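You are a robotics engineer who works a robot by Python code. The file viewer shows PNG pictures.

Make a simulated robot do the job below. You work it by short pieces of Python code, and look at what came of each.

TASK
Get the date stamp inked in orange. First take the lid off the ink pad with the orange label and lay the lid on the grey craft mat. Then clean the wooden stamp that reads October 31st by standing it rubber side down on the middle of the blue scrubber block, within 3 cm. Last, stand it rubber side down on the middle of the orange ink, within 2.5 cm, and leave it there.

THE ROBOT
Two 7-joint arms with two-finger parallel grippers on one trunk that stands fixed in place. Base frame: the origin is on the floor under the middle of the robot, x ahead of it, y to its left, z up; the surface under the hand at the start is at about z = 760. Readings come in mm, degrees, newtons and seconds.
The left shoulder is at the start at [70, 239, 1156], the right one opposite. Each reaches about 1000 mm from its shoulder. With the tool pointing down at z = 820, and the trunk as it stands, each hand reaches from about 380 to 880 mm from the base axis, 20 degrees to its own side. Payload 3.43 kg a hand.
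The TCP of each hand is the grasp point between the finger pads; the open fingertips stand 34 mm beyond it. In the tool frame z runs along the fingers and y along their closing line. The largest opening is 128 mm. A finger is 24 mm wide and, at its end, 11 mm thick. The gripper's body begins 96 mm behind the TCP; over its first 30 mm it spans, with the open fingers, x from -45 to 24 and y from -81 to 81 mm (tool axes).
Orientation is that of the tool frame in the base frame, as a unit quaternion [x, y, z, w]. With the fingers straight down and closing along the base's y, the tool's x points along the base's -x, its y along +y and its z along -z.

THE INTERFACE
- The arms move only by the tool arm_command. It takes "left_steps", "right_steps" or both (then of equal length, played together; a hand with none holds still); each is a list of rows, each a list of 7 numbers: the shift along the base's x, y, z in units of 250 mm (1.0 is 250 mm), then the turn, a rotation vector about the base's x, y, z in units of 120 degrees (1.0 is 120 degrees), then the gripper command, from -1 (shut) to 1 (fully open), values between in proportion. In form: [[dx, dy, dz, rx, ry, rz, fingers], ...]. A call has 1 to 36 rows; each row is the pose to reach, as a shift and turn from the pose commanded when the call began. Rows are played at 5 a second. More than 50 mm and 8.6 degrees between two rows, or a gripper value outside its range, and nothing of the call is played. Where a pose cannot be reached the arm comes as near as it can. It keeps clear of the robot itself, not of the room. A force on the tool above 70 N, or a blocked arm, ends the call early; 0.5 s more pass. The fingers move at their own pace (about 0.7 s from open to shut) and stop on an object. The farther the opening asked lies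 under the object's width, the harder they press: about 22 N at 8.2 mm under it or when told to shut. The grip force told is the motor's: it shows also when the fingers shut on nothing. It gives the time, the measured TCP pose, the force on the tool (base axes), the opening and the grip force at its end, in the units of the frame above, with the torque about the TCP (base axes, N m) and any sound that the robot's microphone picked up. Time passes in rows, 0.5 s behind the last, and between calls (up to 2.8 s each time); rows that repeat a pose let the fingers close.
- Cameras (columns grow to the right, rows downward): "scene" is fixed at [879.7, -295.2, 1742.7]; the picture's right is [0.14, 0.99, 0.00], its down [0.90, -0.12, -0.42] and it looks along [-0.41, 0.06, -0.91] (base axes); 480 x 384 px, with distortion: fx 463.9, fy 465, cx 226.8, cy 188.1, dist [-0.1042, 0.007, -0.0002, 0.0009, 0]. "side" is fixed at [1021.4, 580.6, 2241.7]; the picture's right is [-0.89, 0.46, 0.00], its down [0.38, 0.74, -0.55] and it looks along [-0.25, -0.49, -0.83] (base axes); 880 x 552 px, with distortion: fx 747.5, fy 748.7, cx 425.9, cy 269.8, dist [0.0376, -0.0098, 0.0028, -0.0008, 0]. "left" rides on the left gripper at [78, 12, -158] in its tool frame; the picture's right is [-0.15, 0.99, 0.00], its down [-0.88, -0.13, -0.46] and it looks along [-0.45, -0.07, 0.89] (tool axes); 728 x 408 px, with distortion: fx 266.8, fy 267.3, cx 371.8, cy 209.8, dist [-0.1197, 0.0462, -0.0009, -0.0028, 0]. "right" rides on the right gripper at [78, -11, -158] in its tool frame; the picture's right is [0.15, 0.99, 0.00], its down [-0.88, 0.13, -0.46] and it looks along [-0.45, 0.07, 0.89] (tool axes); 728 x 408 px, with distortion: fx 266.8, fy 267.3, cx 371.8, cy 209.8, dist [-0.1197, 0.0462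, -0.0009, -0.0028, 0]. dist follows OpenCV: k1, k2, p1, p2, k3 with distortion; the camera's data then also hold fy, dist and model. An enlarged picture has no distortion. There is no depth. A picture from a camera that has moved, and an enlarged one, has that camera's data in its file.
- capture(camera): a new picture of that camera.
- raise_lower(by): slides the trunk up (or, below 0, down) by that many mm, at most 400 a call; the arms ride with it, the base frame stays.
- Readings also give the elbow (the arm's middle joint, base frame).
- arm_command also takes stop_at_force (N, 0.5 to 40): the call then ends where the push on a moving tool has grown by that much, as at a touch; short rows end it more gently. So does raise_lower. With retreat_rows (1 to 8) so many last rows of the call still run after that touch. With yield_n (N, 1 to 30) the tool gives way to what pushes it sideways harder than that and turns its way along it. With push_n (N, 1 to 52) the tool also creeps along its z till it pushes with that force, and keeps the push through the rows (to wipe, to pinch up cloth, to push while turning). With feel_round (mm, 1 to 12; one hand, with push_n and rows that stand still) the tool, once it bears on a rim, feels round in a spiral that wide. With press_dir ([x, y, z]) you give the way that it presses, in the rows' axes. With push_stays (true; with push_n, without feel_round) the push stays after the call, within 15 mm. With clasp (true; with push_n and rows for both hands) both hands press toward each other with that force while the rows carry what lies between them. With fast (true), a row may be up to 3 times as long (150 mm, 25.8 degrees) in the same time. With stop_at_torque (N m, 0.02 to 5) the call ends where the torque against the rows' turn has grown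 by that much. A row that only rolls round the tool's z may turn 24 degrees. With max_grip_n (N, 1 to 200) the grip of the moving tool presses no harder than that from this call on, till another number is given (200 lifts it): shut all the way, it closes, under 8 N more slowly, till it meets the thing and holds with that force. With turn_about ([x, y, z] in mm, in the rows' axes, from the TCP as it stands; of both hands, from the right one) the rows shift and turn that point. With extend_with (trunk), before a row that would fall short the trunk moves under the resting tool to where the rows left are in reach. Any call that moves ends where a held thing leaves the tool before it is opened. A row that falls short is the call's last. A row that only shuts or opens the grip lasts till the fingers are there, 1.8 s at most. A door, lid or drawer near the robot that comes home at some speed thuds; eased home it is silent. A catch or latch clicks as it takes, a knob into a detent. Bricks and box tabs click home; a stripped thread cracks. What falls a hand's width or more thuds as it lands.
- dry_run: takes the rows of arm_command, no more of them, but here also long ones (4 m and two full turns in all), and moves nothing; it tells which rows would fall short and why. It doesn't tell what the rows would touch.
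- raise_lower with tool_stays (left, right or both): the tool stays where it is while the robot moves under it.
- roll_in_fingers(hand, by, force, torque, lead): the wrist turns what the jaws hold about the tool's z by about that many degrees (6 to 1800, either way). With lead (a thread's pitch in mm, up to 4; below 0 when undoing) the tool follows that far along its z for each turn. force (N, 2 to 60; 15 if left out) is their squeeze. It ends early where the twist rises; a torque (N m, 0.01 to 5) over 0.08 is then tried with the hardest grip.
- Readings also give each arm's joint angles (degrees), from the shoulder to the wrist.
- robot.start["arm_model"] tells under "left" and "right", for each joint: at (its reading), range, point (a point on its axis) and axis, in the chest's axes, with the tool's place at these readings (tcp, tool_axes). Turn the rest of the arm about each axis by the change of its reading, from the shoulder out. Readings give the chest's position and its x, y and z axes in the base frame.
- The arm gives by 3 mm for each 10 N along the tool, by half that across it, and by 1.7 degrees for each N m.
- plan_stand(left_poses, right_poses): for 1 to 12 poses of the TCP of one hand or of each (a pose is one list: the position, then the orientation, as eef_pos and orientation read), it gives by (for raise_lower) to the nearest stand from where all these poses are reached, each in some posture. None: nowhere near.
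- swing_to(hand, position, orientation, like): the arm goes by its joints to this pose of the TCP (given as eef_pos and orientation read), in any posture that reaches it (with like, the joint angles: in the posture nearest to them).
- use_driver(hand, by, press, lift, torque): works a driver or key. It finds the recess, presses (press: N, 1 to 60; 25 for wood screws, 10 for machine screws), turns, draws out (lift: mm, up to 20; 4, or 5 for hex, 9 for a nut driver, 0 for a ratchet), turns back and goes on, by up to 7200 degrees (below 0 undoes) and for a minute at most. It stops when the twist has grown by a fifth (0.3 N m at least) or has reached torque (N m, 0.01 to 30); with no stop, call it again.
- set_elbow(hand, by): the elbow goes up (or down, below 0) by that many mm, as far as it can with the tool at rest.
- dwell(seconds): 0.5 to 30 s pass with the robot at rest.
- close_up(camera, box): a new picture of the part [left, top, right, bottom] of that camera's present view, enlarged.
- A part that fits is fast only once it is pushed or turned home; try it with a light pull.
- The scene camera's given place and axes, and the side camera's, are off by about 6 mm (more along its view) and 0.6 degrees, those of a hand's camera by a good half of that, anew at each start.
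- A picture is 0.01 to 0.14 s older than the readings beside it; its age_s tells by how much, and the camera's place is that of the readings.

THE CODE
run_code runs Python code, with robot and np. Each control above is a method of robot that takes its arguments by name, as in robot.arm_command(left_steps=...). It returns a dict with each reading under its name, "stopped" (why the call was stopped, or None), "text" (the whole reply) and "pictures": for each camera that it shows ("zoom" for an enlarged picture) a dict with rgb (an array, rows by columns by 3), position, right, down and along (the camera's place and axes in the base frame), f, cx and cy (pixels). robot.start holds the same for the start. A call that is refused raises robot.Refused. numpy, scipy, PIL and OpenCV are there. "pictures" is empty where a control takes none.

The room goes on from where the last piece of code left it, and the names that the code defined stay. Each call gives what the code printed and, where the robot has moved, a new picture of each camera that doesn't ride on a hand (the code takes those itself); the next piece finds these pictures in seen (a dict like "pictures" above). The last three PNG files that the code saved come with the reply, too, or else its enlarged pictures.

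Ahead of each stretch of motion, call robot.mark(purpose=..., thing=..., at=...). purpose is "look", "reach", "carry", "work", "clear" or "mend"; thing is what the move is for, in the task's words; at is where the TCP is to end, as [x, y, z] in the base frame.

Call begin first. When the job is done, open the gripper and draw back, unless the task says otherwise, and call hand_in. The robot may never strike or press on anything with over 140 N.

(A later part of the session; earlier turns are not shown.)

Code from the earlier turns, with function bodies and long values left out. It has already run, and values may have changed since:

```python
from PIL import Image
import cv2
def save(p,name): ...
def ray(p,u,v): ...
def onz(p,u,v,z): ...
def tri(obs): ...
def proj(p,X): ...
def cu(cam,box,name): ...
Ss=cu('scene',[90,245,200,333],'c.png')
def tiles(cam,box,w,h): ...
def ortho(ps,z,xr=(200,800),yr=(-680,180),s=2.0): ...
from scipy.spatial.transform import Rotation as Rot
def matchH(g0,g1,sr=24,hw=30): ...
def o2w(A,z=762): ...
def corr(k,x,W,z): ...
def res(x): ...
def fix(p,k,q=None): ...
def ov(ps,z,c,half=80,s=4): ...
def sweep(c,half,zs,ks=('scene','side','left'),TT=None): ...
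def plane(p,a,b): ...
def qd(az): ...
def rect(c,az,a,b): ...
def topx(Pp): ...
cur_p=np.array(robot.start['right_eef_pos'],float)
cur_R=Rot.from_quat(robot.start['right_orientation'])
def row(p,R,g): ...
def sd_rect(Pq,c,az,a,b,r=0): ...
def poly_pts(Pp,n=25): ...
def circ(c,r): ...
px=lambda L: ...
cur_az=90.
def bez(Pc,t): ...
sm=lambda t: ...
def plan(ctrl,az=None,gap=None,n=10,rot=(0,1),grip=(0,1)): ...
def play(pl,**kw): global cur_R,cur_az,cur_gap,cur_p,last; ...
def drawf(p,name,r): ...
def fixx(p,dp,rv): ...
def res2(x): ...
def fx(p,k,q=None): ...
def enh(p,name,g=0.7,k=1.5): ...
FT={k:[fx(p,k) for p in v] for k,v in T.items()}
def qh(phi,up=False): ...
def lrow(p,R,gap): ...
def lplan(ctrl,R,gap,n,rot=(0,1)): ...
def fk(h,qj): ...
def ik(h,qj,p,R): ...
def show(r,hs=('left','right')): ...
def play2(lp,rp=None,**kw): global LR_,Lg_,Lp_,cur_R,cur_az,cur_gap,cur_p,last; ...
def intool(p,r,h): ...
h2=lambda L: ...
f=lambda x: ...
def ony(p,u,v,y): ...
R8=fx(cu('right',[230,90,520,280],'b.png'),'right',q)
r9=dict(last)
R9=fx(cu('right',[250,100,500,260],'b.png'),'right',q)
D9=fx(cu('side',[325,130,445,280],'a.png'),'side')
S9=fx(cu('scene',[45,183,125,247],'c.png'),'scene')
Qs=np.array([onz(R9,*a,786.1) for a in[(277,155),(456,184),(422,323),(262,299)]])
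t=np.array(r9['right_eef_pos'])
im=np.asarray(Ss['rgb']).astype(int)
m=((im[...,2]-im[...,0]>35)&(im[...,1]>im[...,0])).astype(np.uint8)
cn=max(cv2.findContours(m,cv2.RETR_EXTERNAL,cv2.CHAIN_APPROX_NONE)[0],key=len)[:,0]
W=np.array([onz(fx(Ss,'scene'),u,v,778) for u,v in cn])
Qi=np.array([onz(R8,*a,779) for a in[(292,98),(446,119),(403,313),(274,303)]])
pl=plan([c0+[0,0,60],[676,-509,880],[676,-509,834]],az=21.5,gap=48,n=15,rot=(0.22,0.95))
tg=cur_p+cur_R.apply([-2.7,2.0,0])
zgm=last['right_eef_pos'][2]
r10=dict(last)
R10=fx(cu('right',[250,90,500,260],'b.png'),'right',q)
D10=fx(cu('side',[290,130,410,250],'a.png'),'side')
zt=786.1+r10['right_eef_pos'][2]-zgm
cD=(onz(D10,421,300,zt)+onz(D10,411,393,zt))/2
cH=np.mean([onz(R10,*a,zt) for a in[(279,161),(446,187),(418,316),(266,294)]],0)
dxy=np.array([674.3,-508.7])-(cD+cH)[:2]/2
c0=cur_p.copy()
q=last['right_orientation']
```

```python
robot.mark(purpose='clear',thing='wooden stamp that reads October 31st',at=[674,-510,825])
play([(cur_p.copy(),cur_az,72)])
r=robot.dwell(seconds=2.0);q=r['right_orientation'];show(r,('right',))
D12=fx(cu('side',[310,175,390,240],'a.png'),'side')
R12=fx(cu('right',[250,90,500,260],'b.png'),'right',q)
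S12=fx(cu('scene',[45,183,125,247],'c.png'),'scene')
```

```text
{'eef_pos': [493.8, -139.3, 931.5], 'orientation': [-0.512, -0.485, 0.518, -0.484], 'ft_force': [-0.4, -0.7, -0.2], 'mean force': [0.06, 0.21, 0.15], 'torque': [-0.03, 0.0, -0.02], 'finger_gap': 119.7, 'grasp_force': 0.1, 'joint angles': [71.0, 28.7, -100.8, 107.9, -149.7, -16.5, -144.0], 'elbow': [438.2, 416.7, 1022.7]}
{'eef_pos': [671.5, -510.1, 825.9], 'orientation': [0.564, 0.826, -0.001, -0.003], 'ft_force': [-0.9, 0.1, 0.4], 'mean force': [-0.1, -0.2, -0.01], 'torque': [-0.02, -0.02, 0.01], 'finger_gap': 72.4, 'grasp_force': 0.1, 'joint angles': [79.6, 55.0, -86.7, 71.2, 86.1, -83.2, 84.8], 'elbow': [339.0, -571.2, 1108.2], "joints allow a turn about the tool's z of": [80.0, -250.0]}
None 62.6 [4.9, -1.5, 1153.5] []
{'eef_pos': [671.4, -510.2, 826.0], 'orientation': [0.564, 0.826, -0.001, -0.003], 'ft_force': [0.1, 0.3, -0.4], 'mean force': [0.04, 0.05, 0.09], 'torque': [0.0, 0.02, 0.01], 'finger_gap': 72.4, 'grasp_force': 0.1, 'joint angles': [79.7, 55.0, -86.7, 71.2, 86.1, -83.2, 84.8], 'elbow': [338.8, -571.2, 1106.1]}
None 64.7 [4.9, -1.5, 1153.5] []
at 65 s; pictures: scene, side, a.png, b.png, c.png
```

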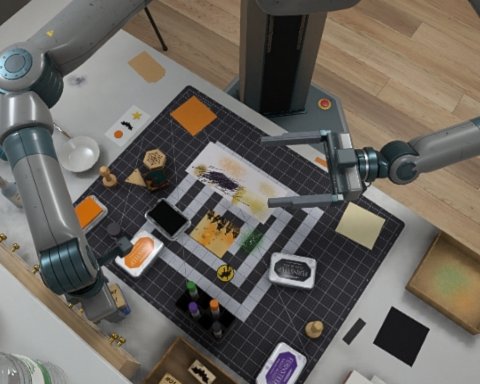

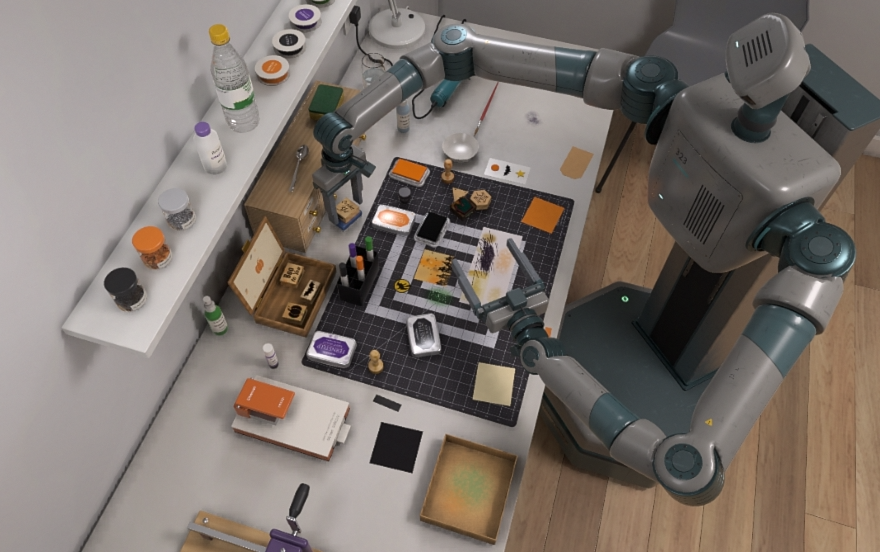

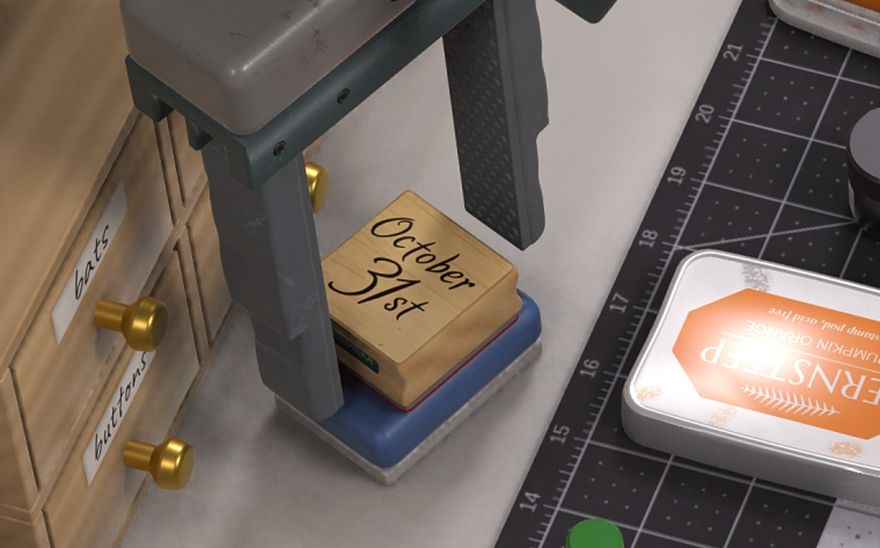

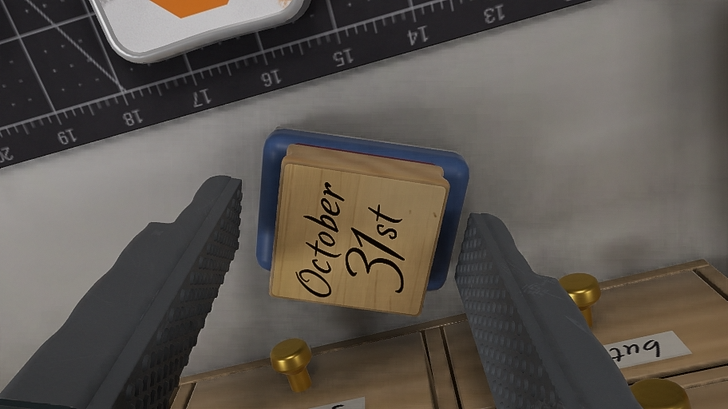

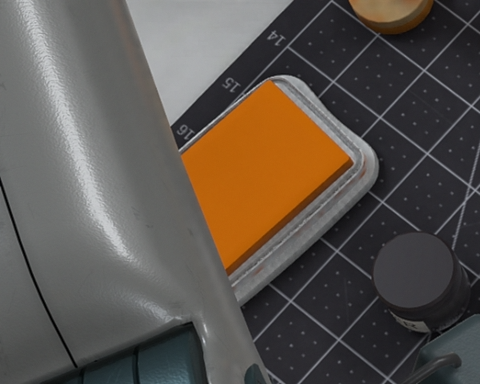

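```python
cs=np.mean([onz(D12,*a,806.2) for a in[(410,188),(518,266),(396,364),(289,284)]],0);print('stamp on scrubber',cs,np.linalg.norm(cs[:2]-[674.3,-508.7]))
ink=np.array([onz(S12,270,79,778.7),onz(S12,351,158,778.7),onz(S9,197,295,778.7),onz(S9,114,214,778.7)]);ic=ink.mean(0);d=ink[:2].mean(0)-ink[2:].mean(0);iaz=np.degrees(np.arctan2(d[1],d[0]))-90;print(ic,iaz)
robot.mark(purpose='reach',thing='wooden stamp that reads October 31st',at=[673,-510,826])
play([(cur_p.copy(),cur_az,0)])
assert 42<last['right_finger_gap']<53 and last['right_grasp_force']>15
c0=cur_p.copy();tx,ty=(ic+qd(iaz).apply([-1.0,0,0]))[:2]+[1.2,0]
robot.mark(purpose='carry',thing='wooden stamp that reads October 31st',at=[469.5,-569.5,822])
play(plan([c0+[0,0,50],[tx,ty,880],[tx,ty,833]],az=iaz,n=14,rot=(0.15,0.9)))
q=last['right_orientation'];r13=dict(last)
R13=fx(cu('right',[250,90,500,260],'b.png'),'right',q)
D13=fx(cu('side',[365,135,455,192],'a.png'),'side')
```

```text
stamp on scrubber [ 671.72 -508.49  806.2 ] 2.5915754285962604
[ 469.08 -567.68  778.7 ] 39.067549152401966
{'eef_pos': [493.8, -139.3, 931.5], 'orientation': [-0.512, -0.485, 0.517, -0.484], 'ft_force': [-0.3, -0.4, -0.4], 'mean force': [-0.06, 0.28, 0.09], 'torque': [0.0, -0.02, 0.01], 'finger_gap': 119.7, 'grasp_force': 0.1, 'joint angles': [71.0, 28.7, -100.8, 107.9, -149.7, -16.6, -144.0], 'elbow': [438.2, 416.7, 1022.7]}
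{'eef_pos': [671.7, -510.0, 825.9], 'orientation': [0.561, 0.828, 0.001, 0.0], 'ft_force': [-0.1, 0.9, 0.9], 'mean force': [-0.13, 0.1, 0.97], 'torque': [0.05, 0.06, 0.01], 'finger_gap': 48.3, 'grasp_force': 21.8, 'joint angles': [79.5, 55.1, -86.5, 71.4, 85.9, -83.0, 84.6], 'elbow': [339.6, -573.0, 1108.5], "joints allow a turn about the tool's z of": [80.0, -250.0]}
None 65.8 [4.8, -1.3, 1153.5] []
{'eef_pos': [493.7, -139.5, 931.5], 'orientation': [-0.513, -0.485, 0.517, -0.484], 'ft_force': [0.7, 1.0, 0.3], 'torque': [-0.01, 0.01, 0.0], 'finger_gap': 119.7, 'grasp_force': 0.0, 'joint angles': [71.0, 28.7, -100.9, 107.7, -149.7, -16.7, -143.9], 'elbow': [438.2, 416.7, 1022.7]}
{'eef_pos': [470.1, -570.2, 835.5], 'orientation': [0.432, 0.902, 0.0, 0.0], 'ft_force': [-0.1, -0.5, -1.1], 'torque': [-0.03, -0.03, 0.02], 'finger_gap': 48.3, 'grasp_force': 22.1, 'joint angles': [73.7, 83.6, -84.7, 105.4, 85.2, -79.8, 73.3], 'elbow': [148.1, -659.3, 1134.6], "joints allow a turn about the tool's z of": [90.0, -240.0]}
None 69.1 [3.7, -1.0, 1153.8] []
at 69 s; pictures: scene, side, b.png, a.png
```

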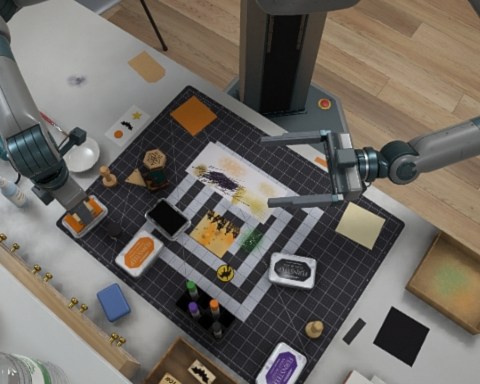

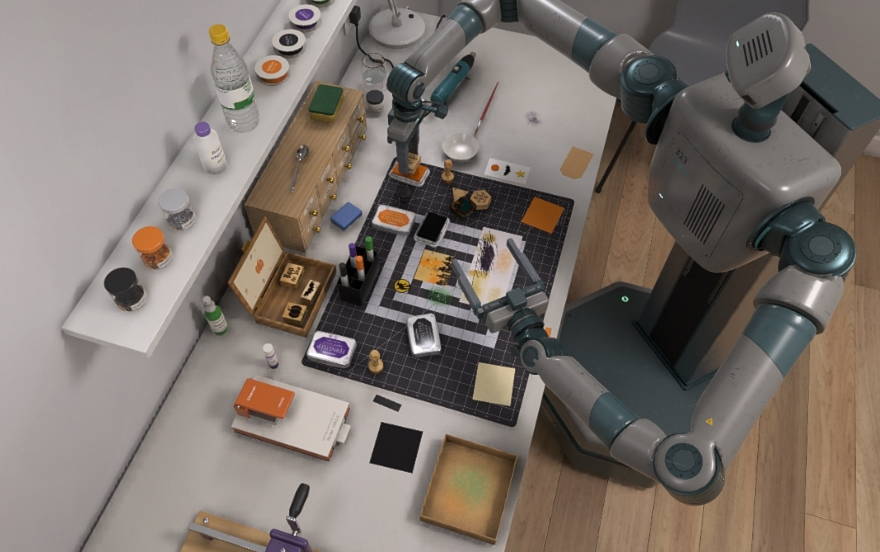

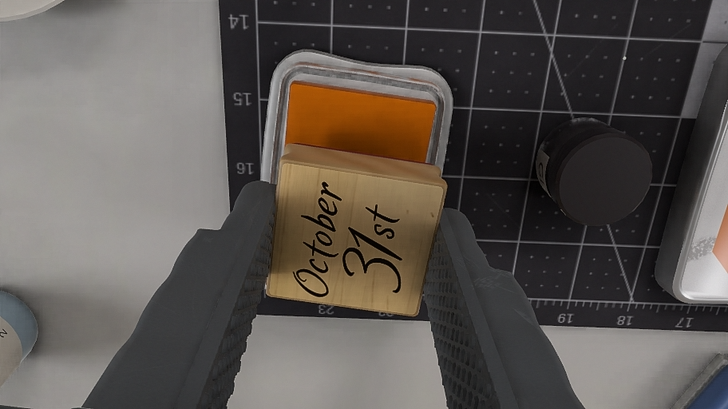

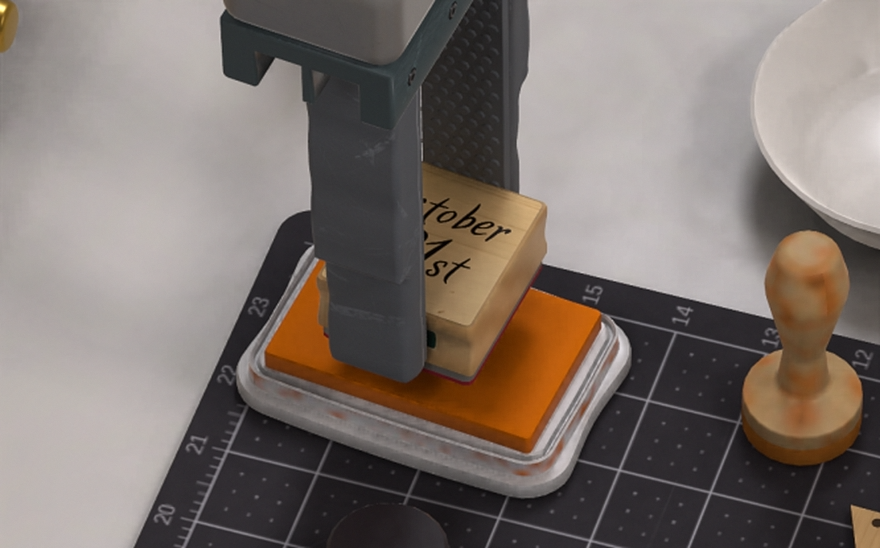

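```python
zt=806.2+r13['right_eef_pos'][2]-825.9
u=np.array([np.cos(np.radians(iaz+90)),np.sin(np.radians(iaz+90)),0])
cH=np.mean([onz(R13,*a,zt) for a in[(280,160),(447,187),(418,318),(266,294)]],0)
iH=(onz(R13,290,84,778.7)+onz(R13,436,106,778.7))/2-u*38
cD=(onz(D13,547,201,zt)+onz(D13,470,327,zt))/2-u*22.2
iD=(onz(D13,264,345,778.7)+onz(D13,601,310,778.7))/2
print(cH,iH,cD,iD);dxy=((iH-cH)+(iD-cD))[:2]/2;print(dxy);assert np.linalg.norm(dxy)<7
c0=cur_p.copy();zc_=c0[2]-(zt-23.8-778.7);print(zc_)
robot.mark(purpose='carry',thing='wooden stamp that reads October 31st',at=[469.5,-569,822])
play([(np.r_[c0[:2]+dxy*f,zc_+dz],cur_az,0) for f,dz in[(0.4,10.5),(0.8,7),(1,4),(1,2),(1,0.6),(1,-0.6),(1,-1.8),(1,-3)]],stop_at_force=3)
q=last['right_orientation']
R14=fx(cu('right',[250,90,500,260],'b.png'),'right',q)
D14=fx(cu('side',[365,135,455,192],'a.png'),'side')
```

```text
[ 472.02 -565.37  815.8 ] [ 470.64 -566.89  778.7 ] [ 468.82 -567.83  815.8 ] [ 468.4  -569.33  778.7 ]
[-0.9  -1.51]
819.6999999999999
{'eef_pos': [493.8, -139.4, 931.4], 'orientation': [-0.512, -0.486, 0.516, -0.484], 'ft_force': [-0.6, 0.4, -0.5], 'torque': [-0.01, -0.02, 0.01], 'finger_gap': 119.7, 'grasp_force': 0.0, 'joint angles': [71.0, 28.6, -100.9, 107.7, -149.7, -16.7, -143.9], 'elbow': [438.2, 416.7, 1022.7]}
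{'eef_pos': [468.0, -570.9, 822.1], 'orientation': [0.432, 0.902, 0.0, 0.0], 'ft_force': [-0.2, -0.5, 1.5], 'torque': [-0.01, 0.03, 0.03], 'finger_gap': 48.3, 'grasp_force': 22.1, 'joint angles': [72.3, 83.5, -85.3, 105.0, 84.5, -78.0, 73.2], 'elbow': [145.0, -662.9, 1133.7], "joints allow a turn about the tool's z of": [100.0, -240.0]}
stopped in row 7 (right hand): the force on the tool changed by as much as was asked; the commanded pose now lies on the row's line, as far along as the tool got 71.0 [3.6, -1.0, 1153.8] ["stopped in row 7 (right hand): the force on the tool changed by as much as was asked; the commanded pose now lies on the row's line, as far along as the tool got"]
at 71 s; pictures: scene, side, b.png, a.png
```

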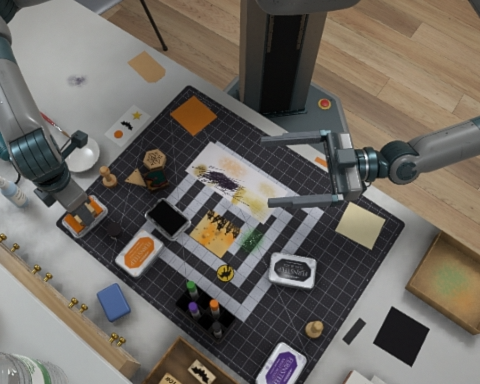

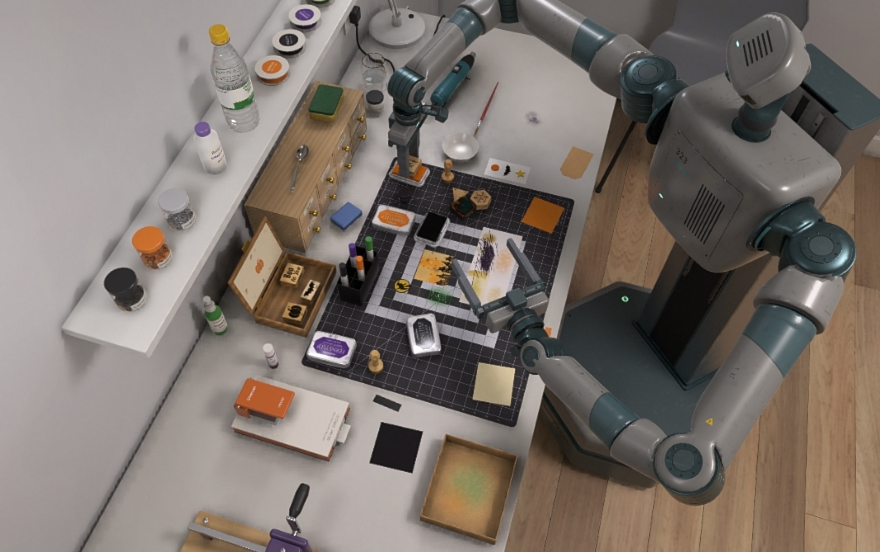

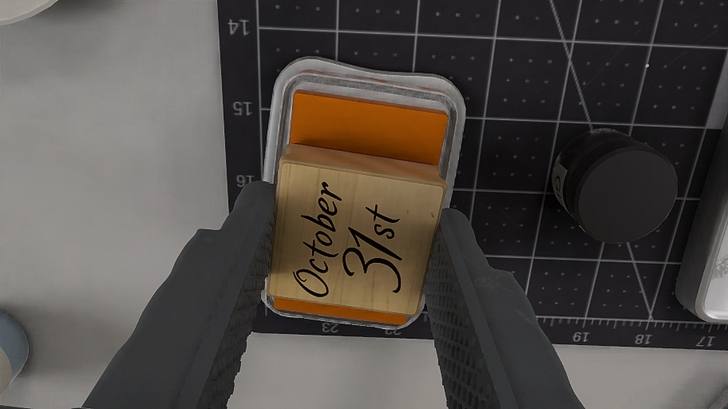

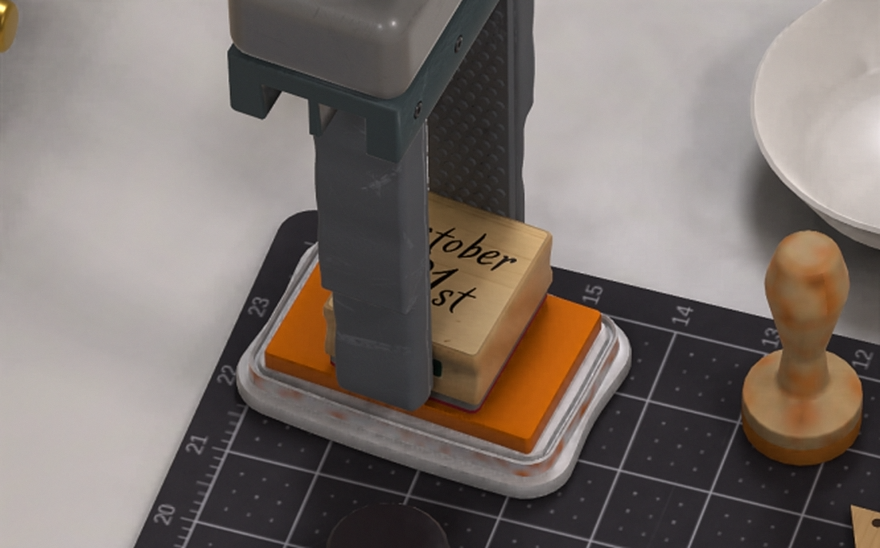

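```python
c0=cur_p.copy()
robot.mark(purpose='clear',thing='wooden stamp that reads October 31st',at=[460,-550,965])
play([(c0,cur_az,78)])
play(plan([c0+[0,0,70],c0+[0,0,90],[460,-550,965]],gap=128,n=9,grip=(0.35,0.9)))
q=last['right_orientation']
R15=fx(cu('right',[290,50,490,180],'b.png'),'right',q)
D15=fx(cu('side',[360,140,460,240],'a.png'),'side')
TS=[fx(p,'scene') for p in tiles('scene',[40,80,420,384],140,112)]
Image.fromarray(np.hstack([ortho(FT['scene'],762.3,(280,800),(-680,-60),1.5),ortho(TS,762.3,(280,800),(-680,-60),1.5)])).save('c.png')
```

```text
{'eef_pos': [493.7, -139.5, 931.5], 'orientation': [-0.511, -0.486, 0.517, -0.485], 'ft_force': [-0.3, 0.4, -0.2], 'mean force': [-0.15, 0.22, 0.01], 'torque': [-0.02, -0.04, 0.0], 'finger_gap': 119.7, 'grasp_force': 0.0, 'joint angles': [71.0, 28.7, -100.9, 107.7, -149.7, -16.7, -143.9], 'elbow': [438.2, 416.7, 1022.7]}
{'eef_pos': [468.1, -570.6, 821.6], 'orientation': [0.432, 0.902, -0.001, -0.001], 'ft_force': [-0.4, 0.3, -0.5], 'mean force': [0.09, -0.22, 0.1], 'torque': [-0.01, 0.01, 0.01], 'finger_gap': 78.2, 'grasp_force': 0.0, 'joint angles': [72.3, 83.4, -85.3, 104.9, 84.6, -78.0, 73.2], 'elbow': [145.8, -662.4, 1135.2], "joints allow a turn about the tool's z of": [100.0, -240.0]}
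None 71.5 [3.7, -1.0, 1153.7] []
{'eef_pos': [493.8, -139.5, 931.5], 'orientation': [-0.512, -0.486, 0.517, -0.484], 'ft_force': [0.0, -0.4, 1.2], 'torque': [0.01, 0.0, 0.0], 'finger_gap': 119.7, 'grasp_force': 0.0, 'joint angles': [71.0, 28.6, -100.9, 107.7, -149.7, -16.7, -143.9], 'elbow': [438.2, 416.7, 1022.7]}
{'eef_pos': [463.3, -550.0, 962.4], 'orientation': [0.432, 0.902, 0.0, 0.0], 'ft_force': [0.6, 0.0, -0.5], 'torque': [0.01, 0.01, -0.02], 'finger_gap': 127.4, 'grasp_force': 0.0, 'joint angles': [82.1, 84.3, -73.8, 109.9, 91.9, -97.9, 76.9], 'elbow': [143.0, -663.0, 1152.3], "joints allow a turn about the tool's z of": [90.0, -240.0]}
None 73.8 [3.7, -1.0, 1153.8] []
at 74 s; pictures: scene, side, b.png, a.png, c.png
```

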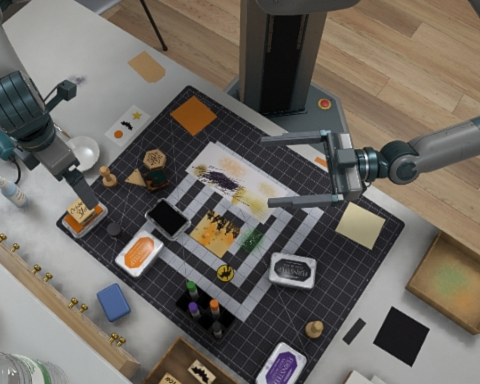

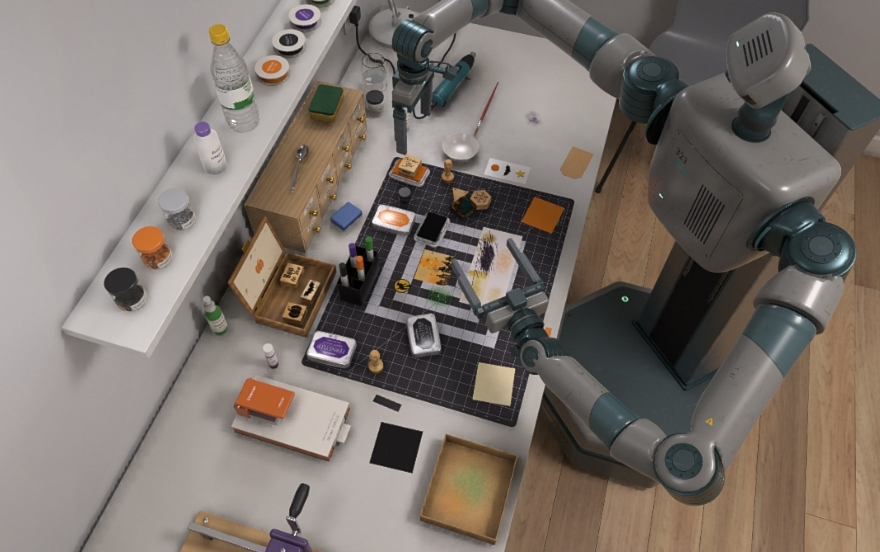

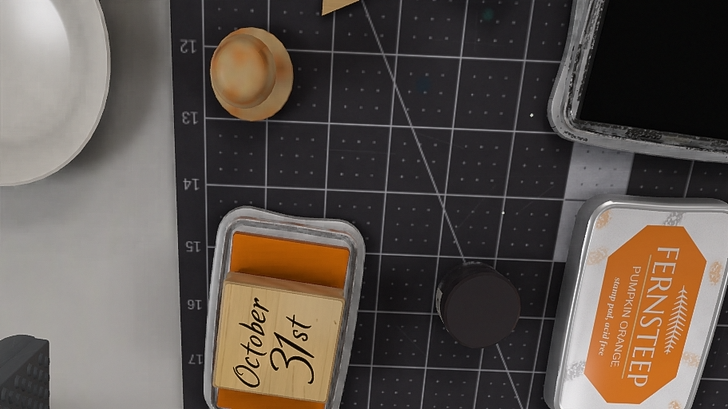

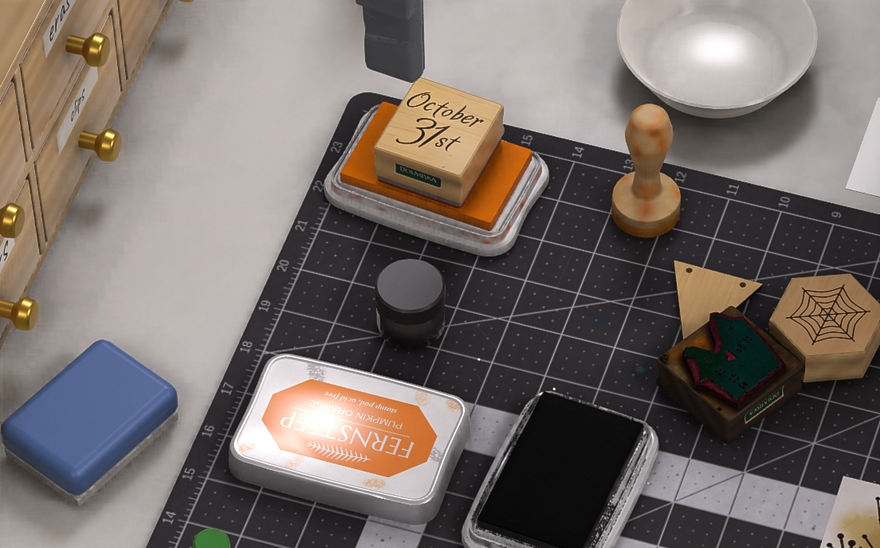

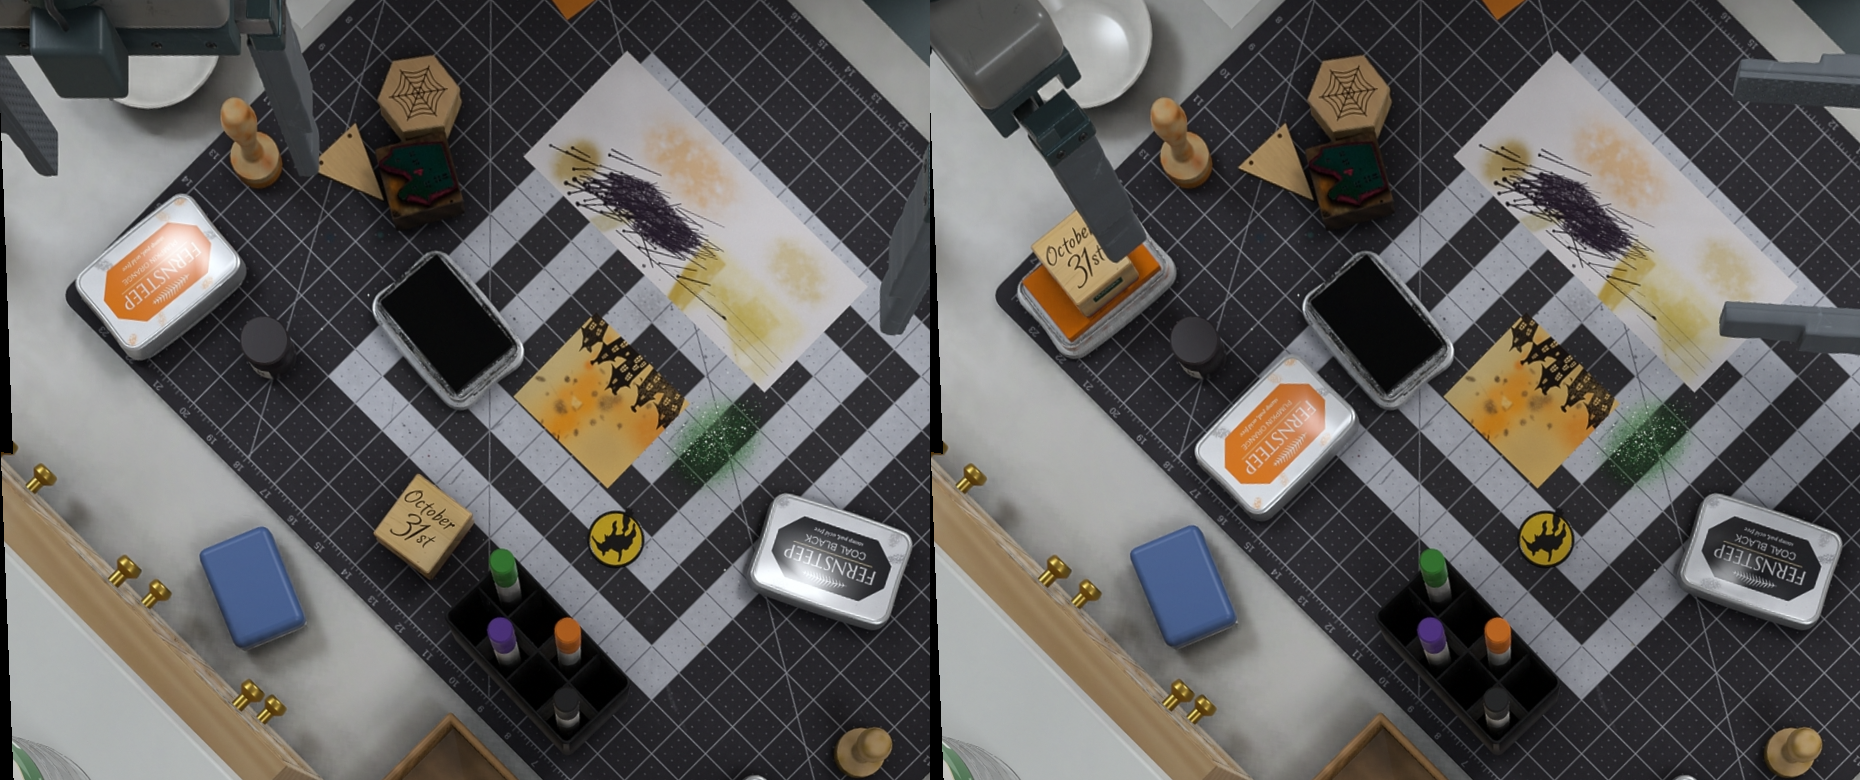

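```python
cs=np.mean([onz(D15,*a,802.5) for a in[(419,77),(504,105),(461,177),(374,148)]],0)
ci=np.mean([onz(D15,*a,778.7) for a in[(384,101),(532,149),(491,222),(341,171)]],0)
print(cs,ci,np.linalg.norm((cs-ci)[:2]))
```

```text
[ 466.9  -567.58  802.5 ] [ 468.35 -568.42  778.7 ] 1.6728994096908947
at 74 s; pictures: none, as the robot has not moved
```

Request:
hand_in()

```text
Handed in.
```

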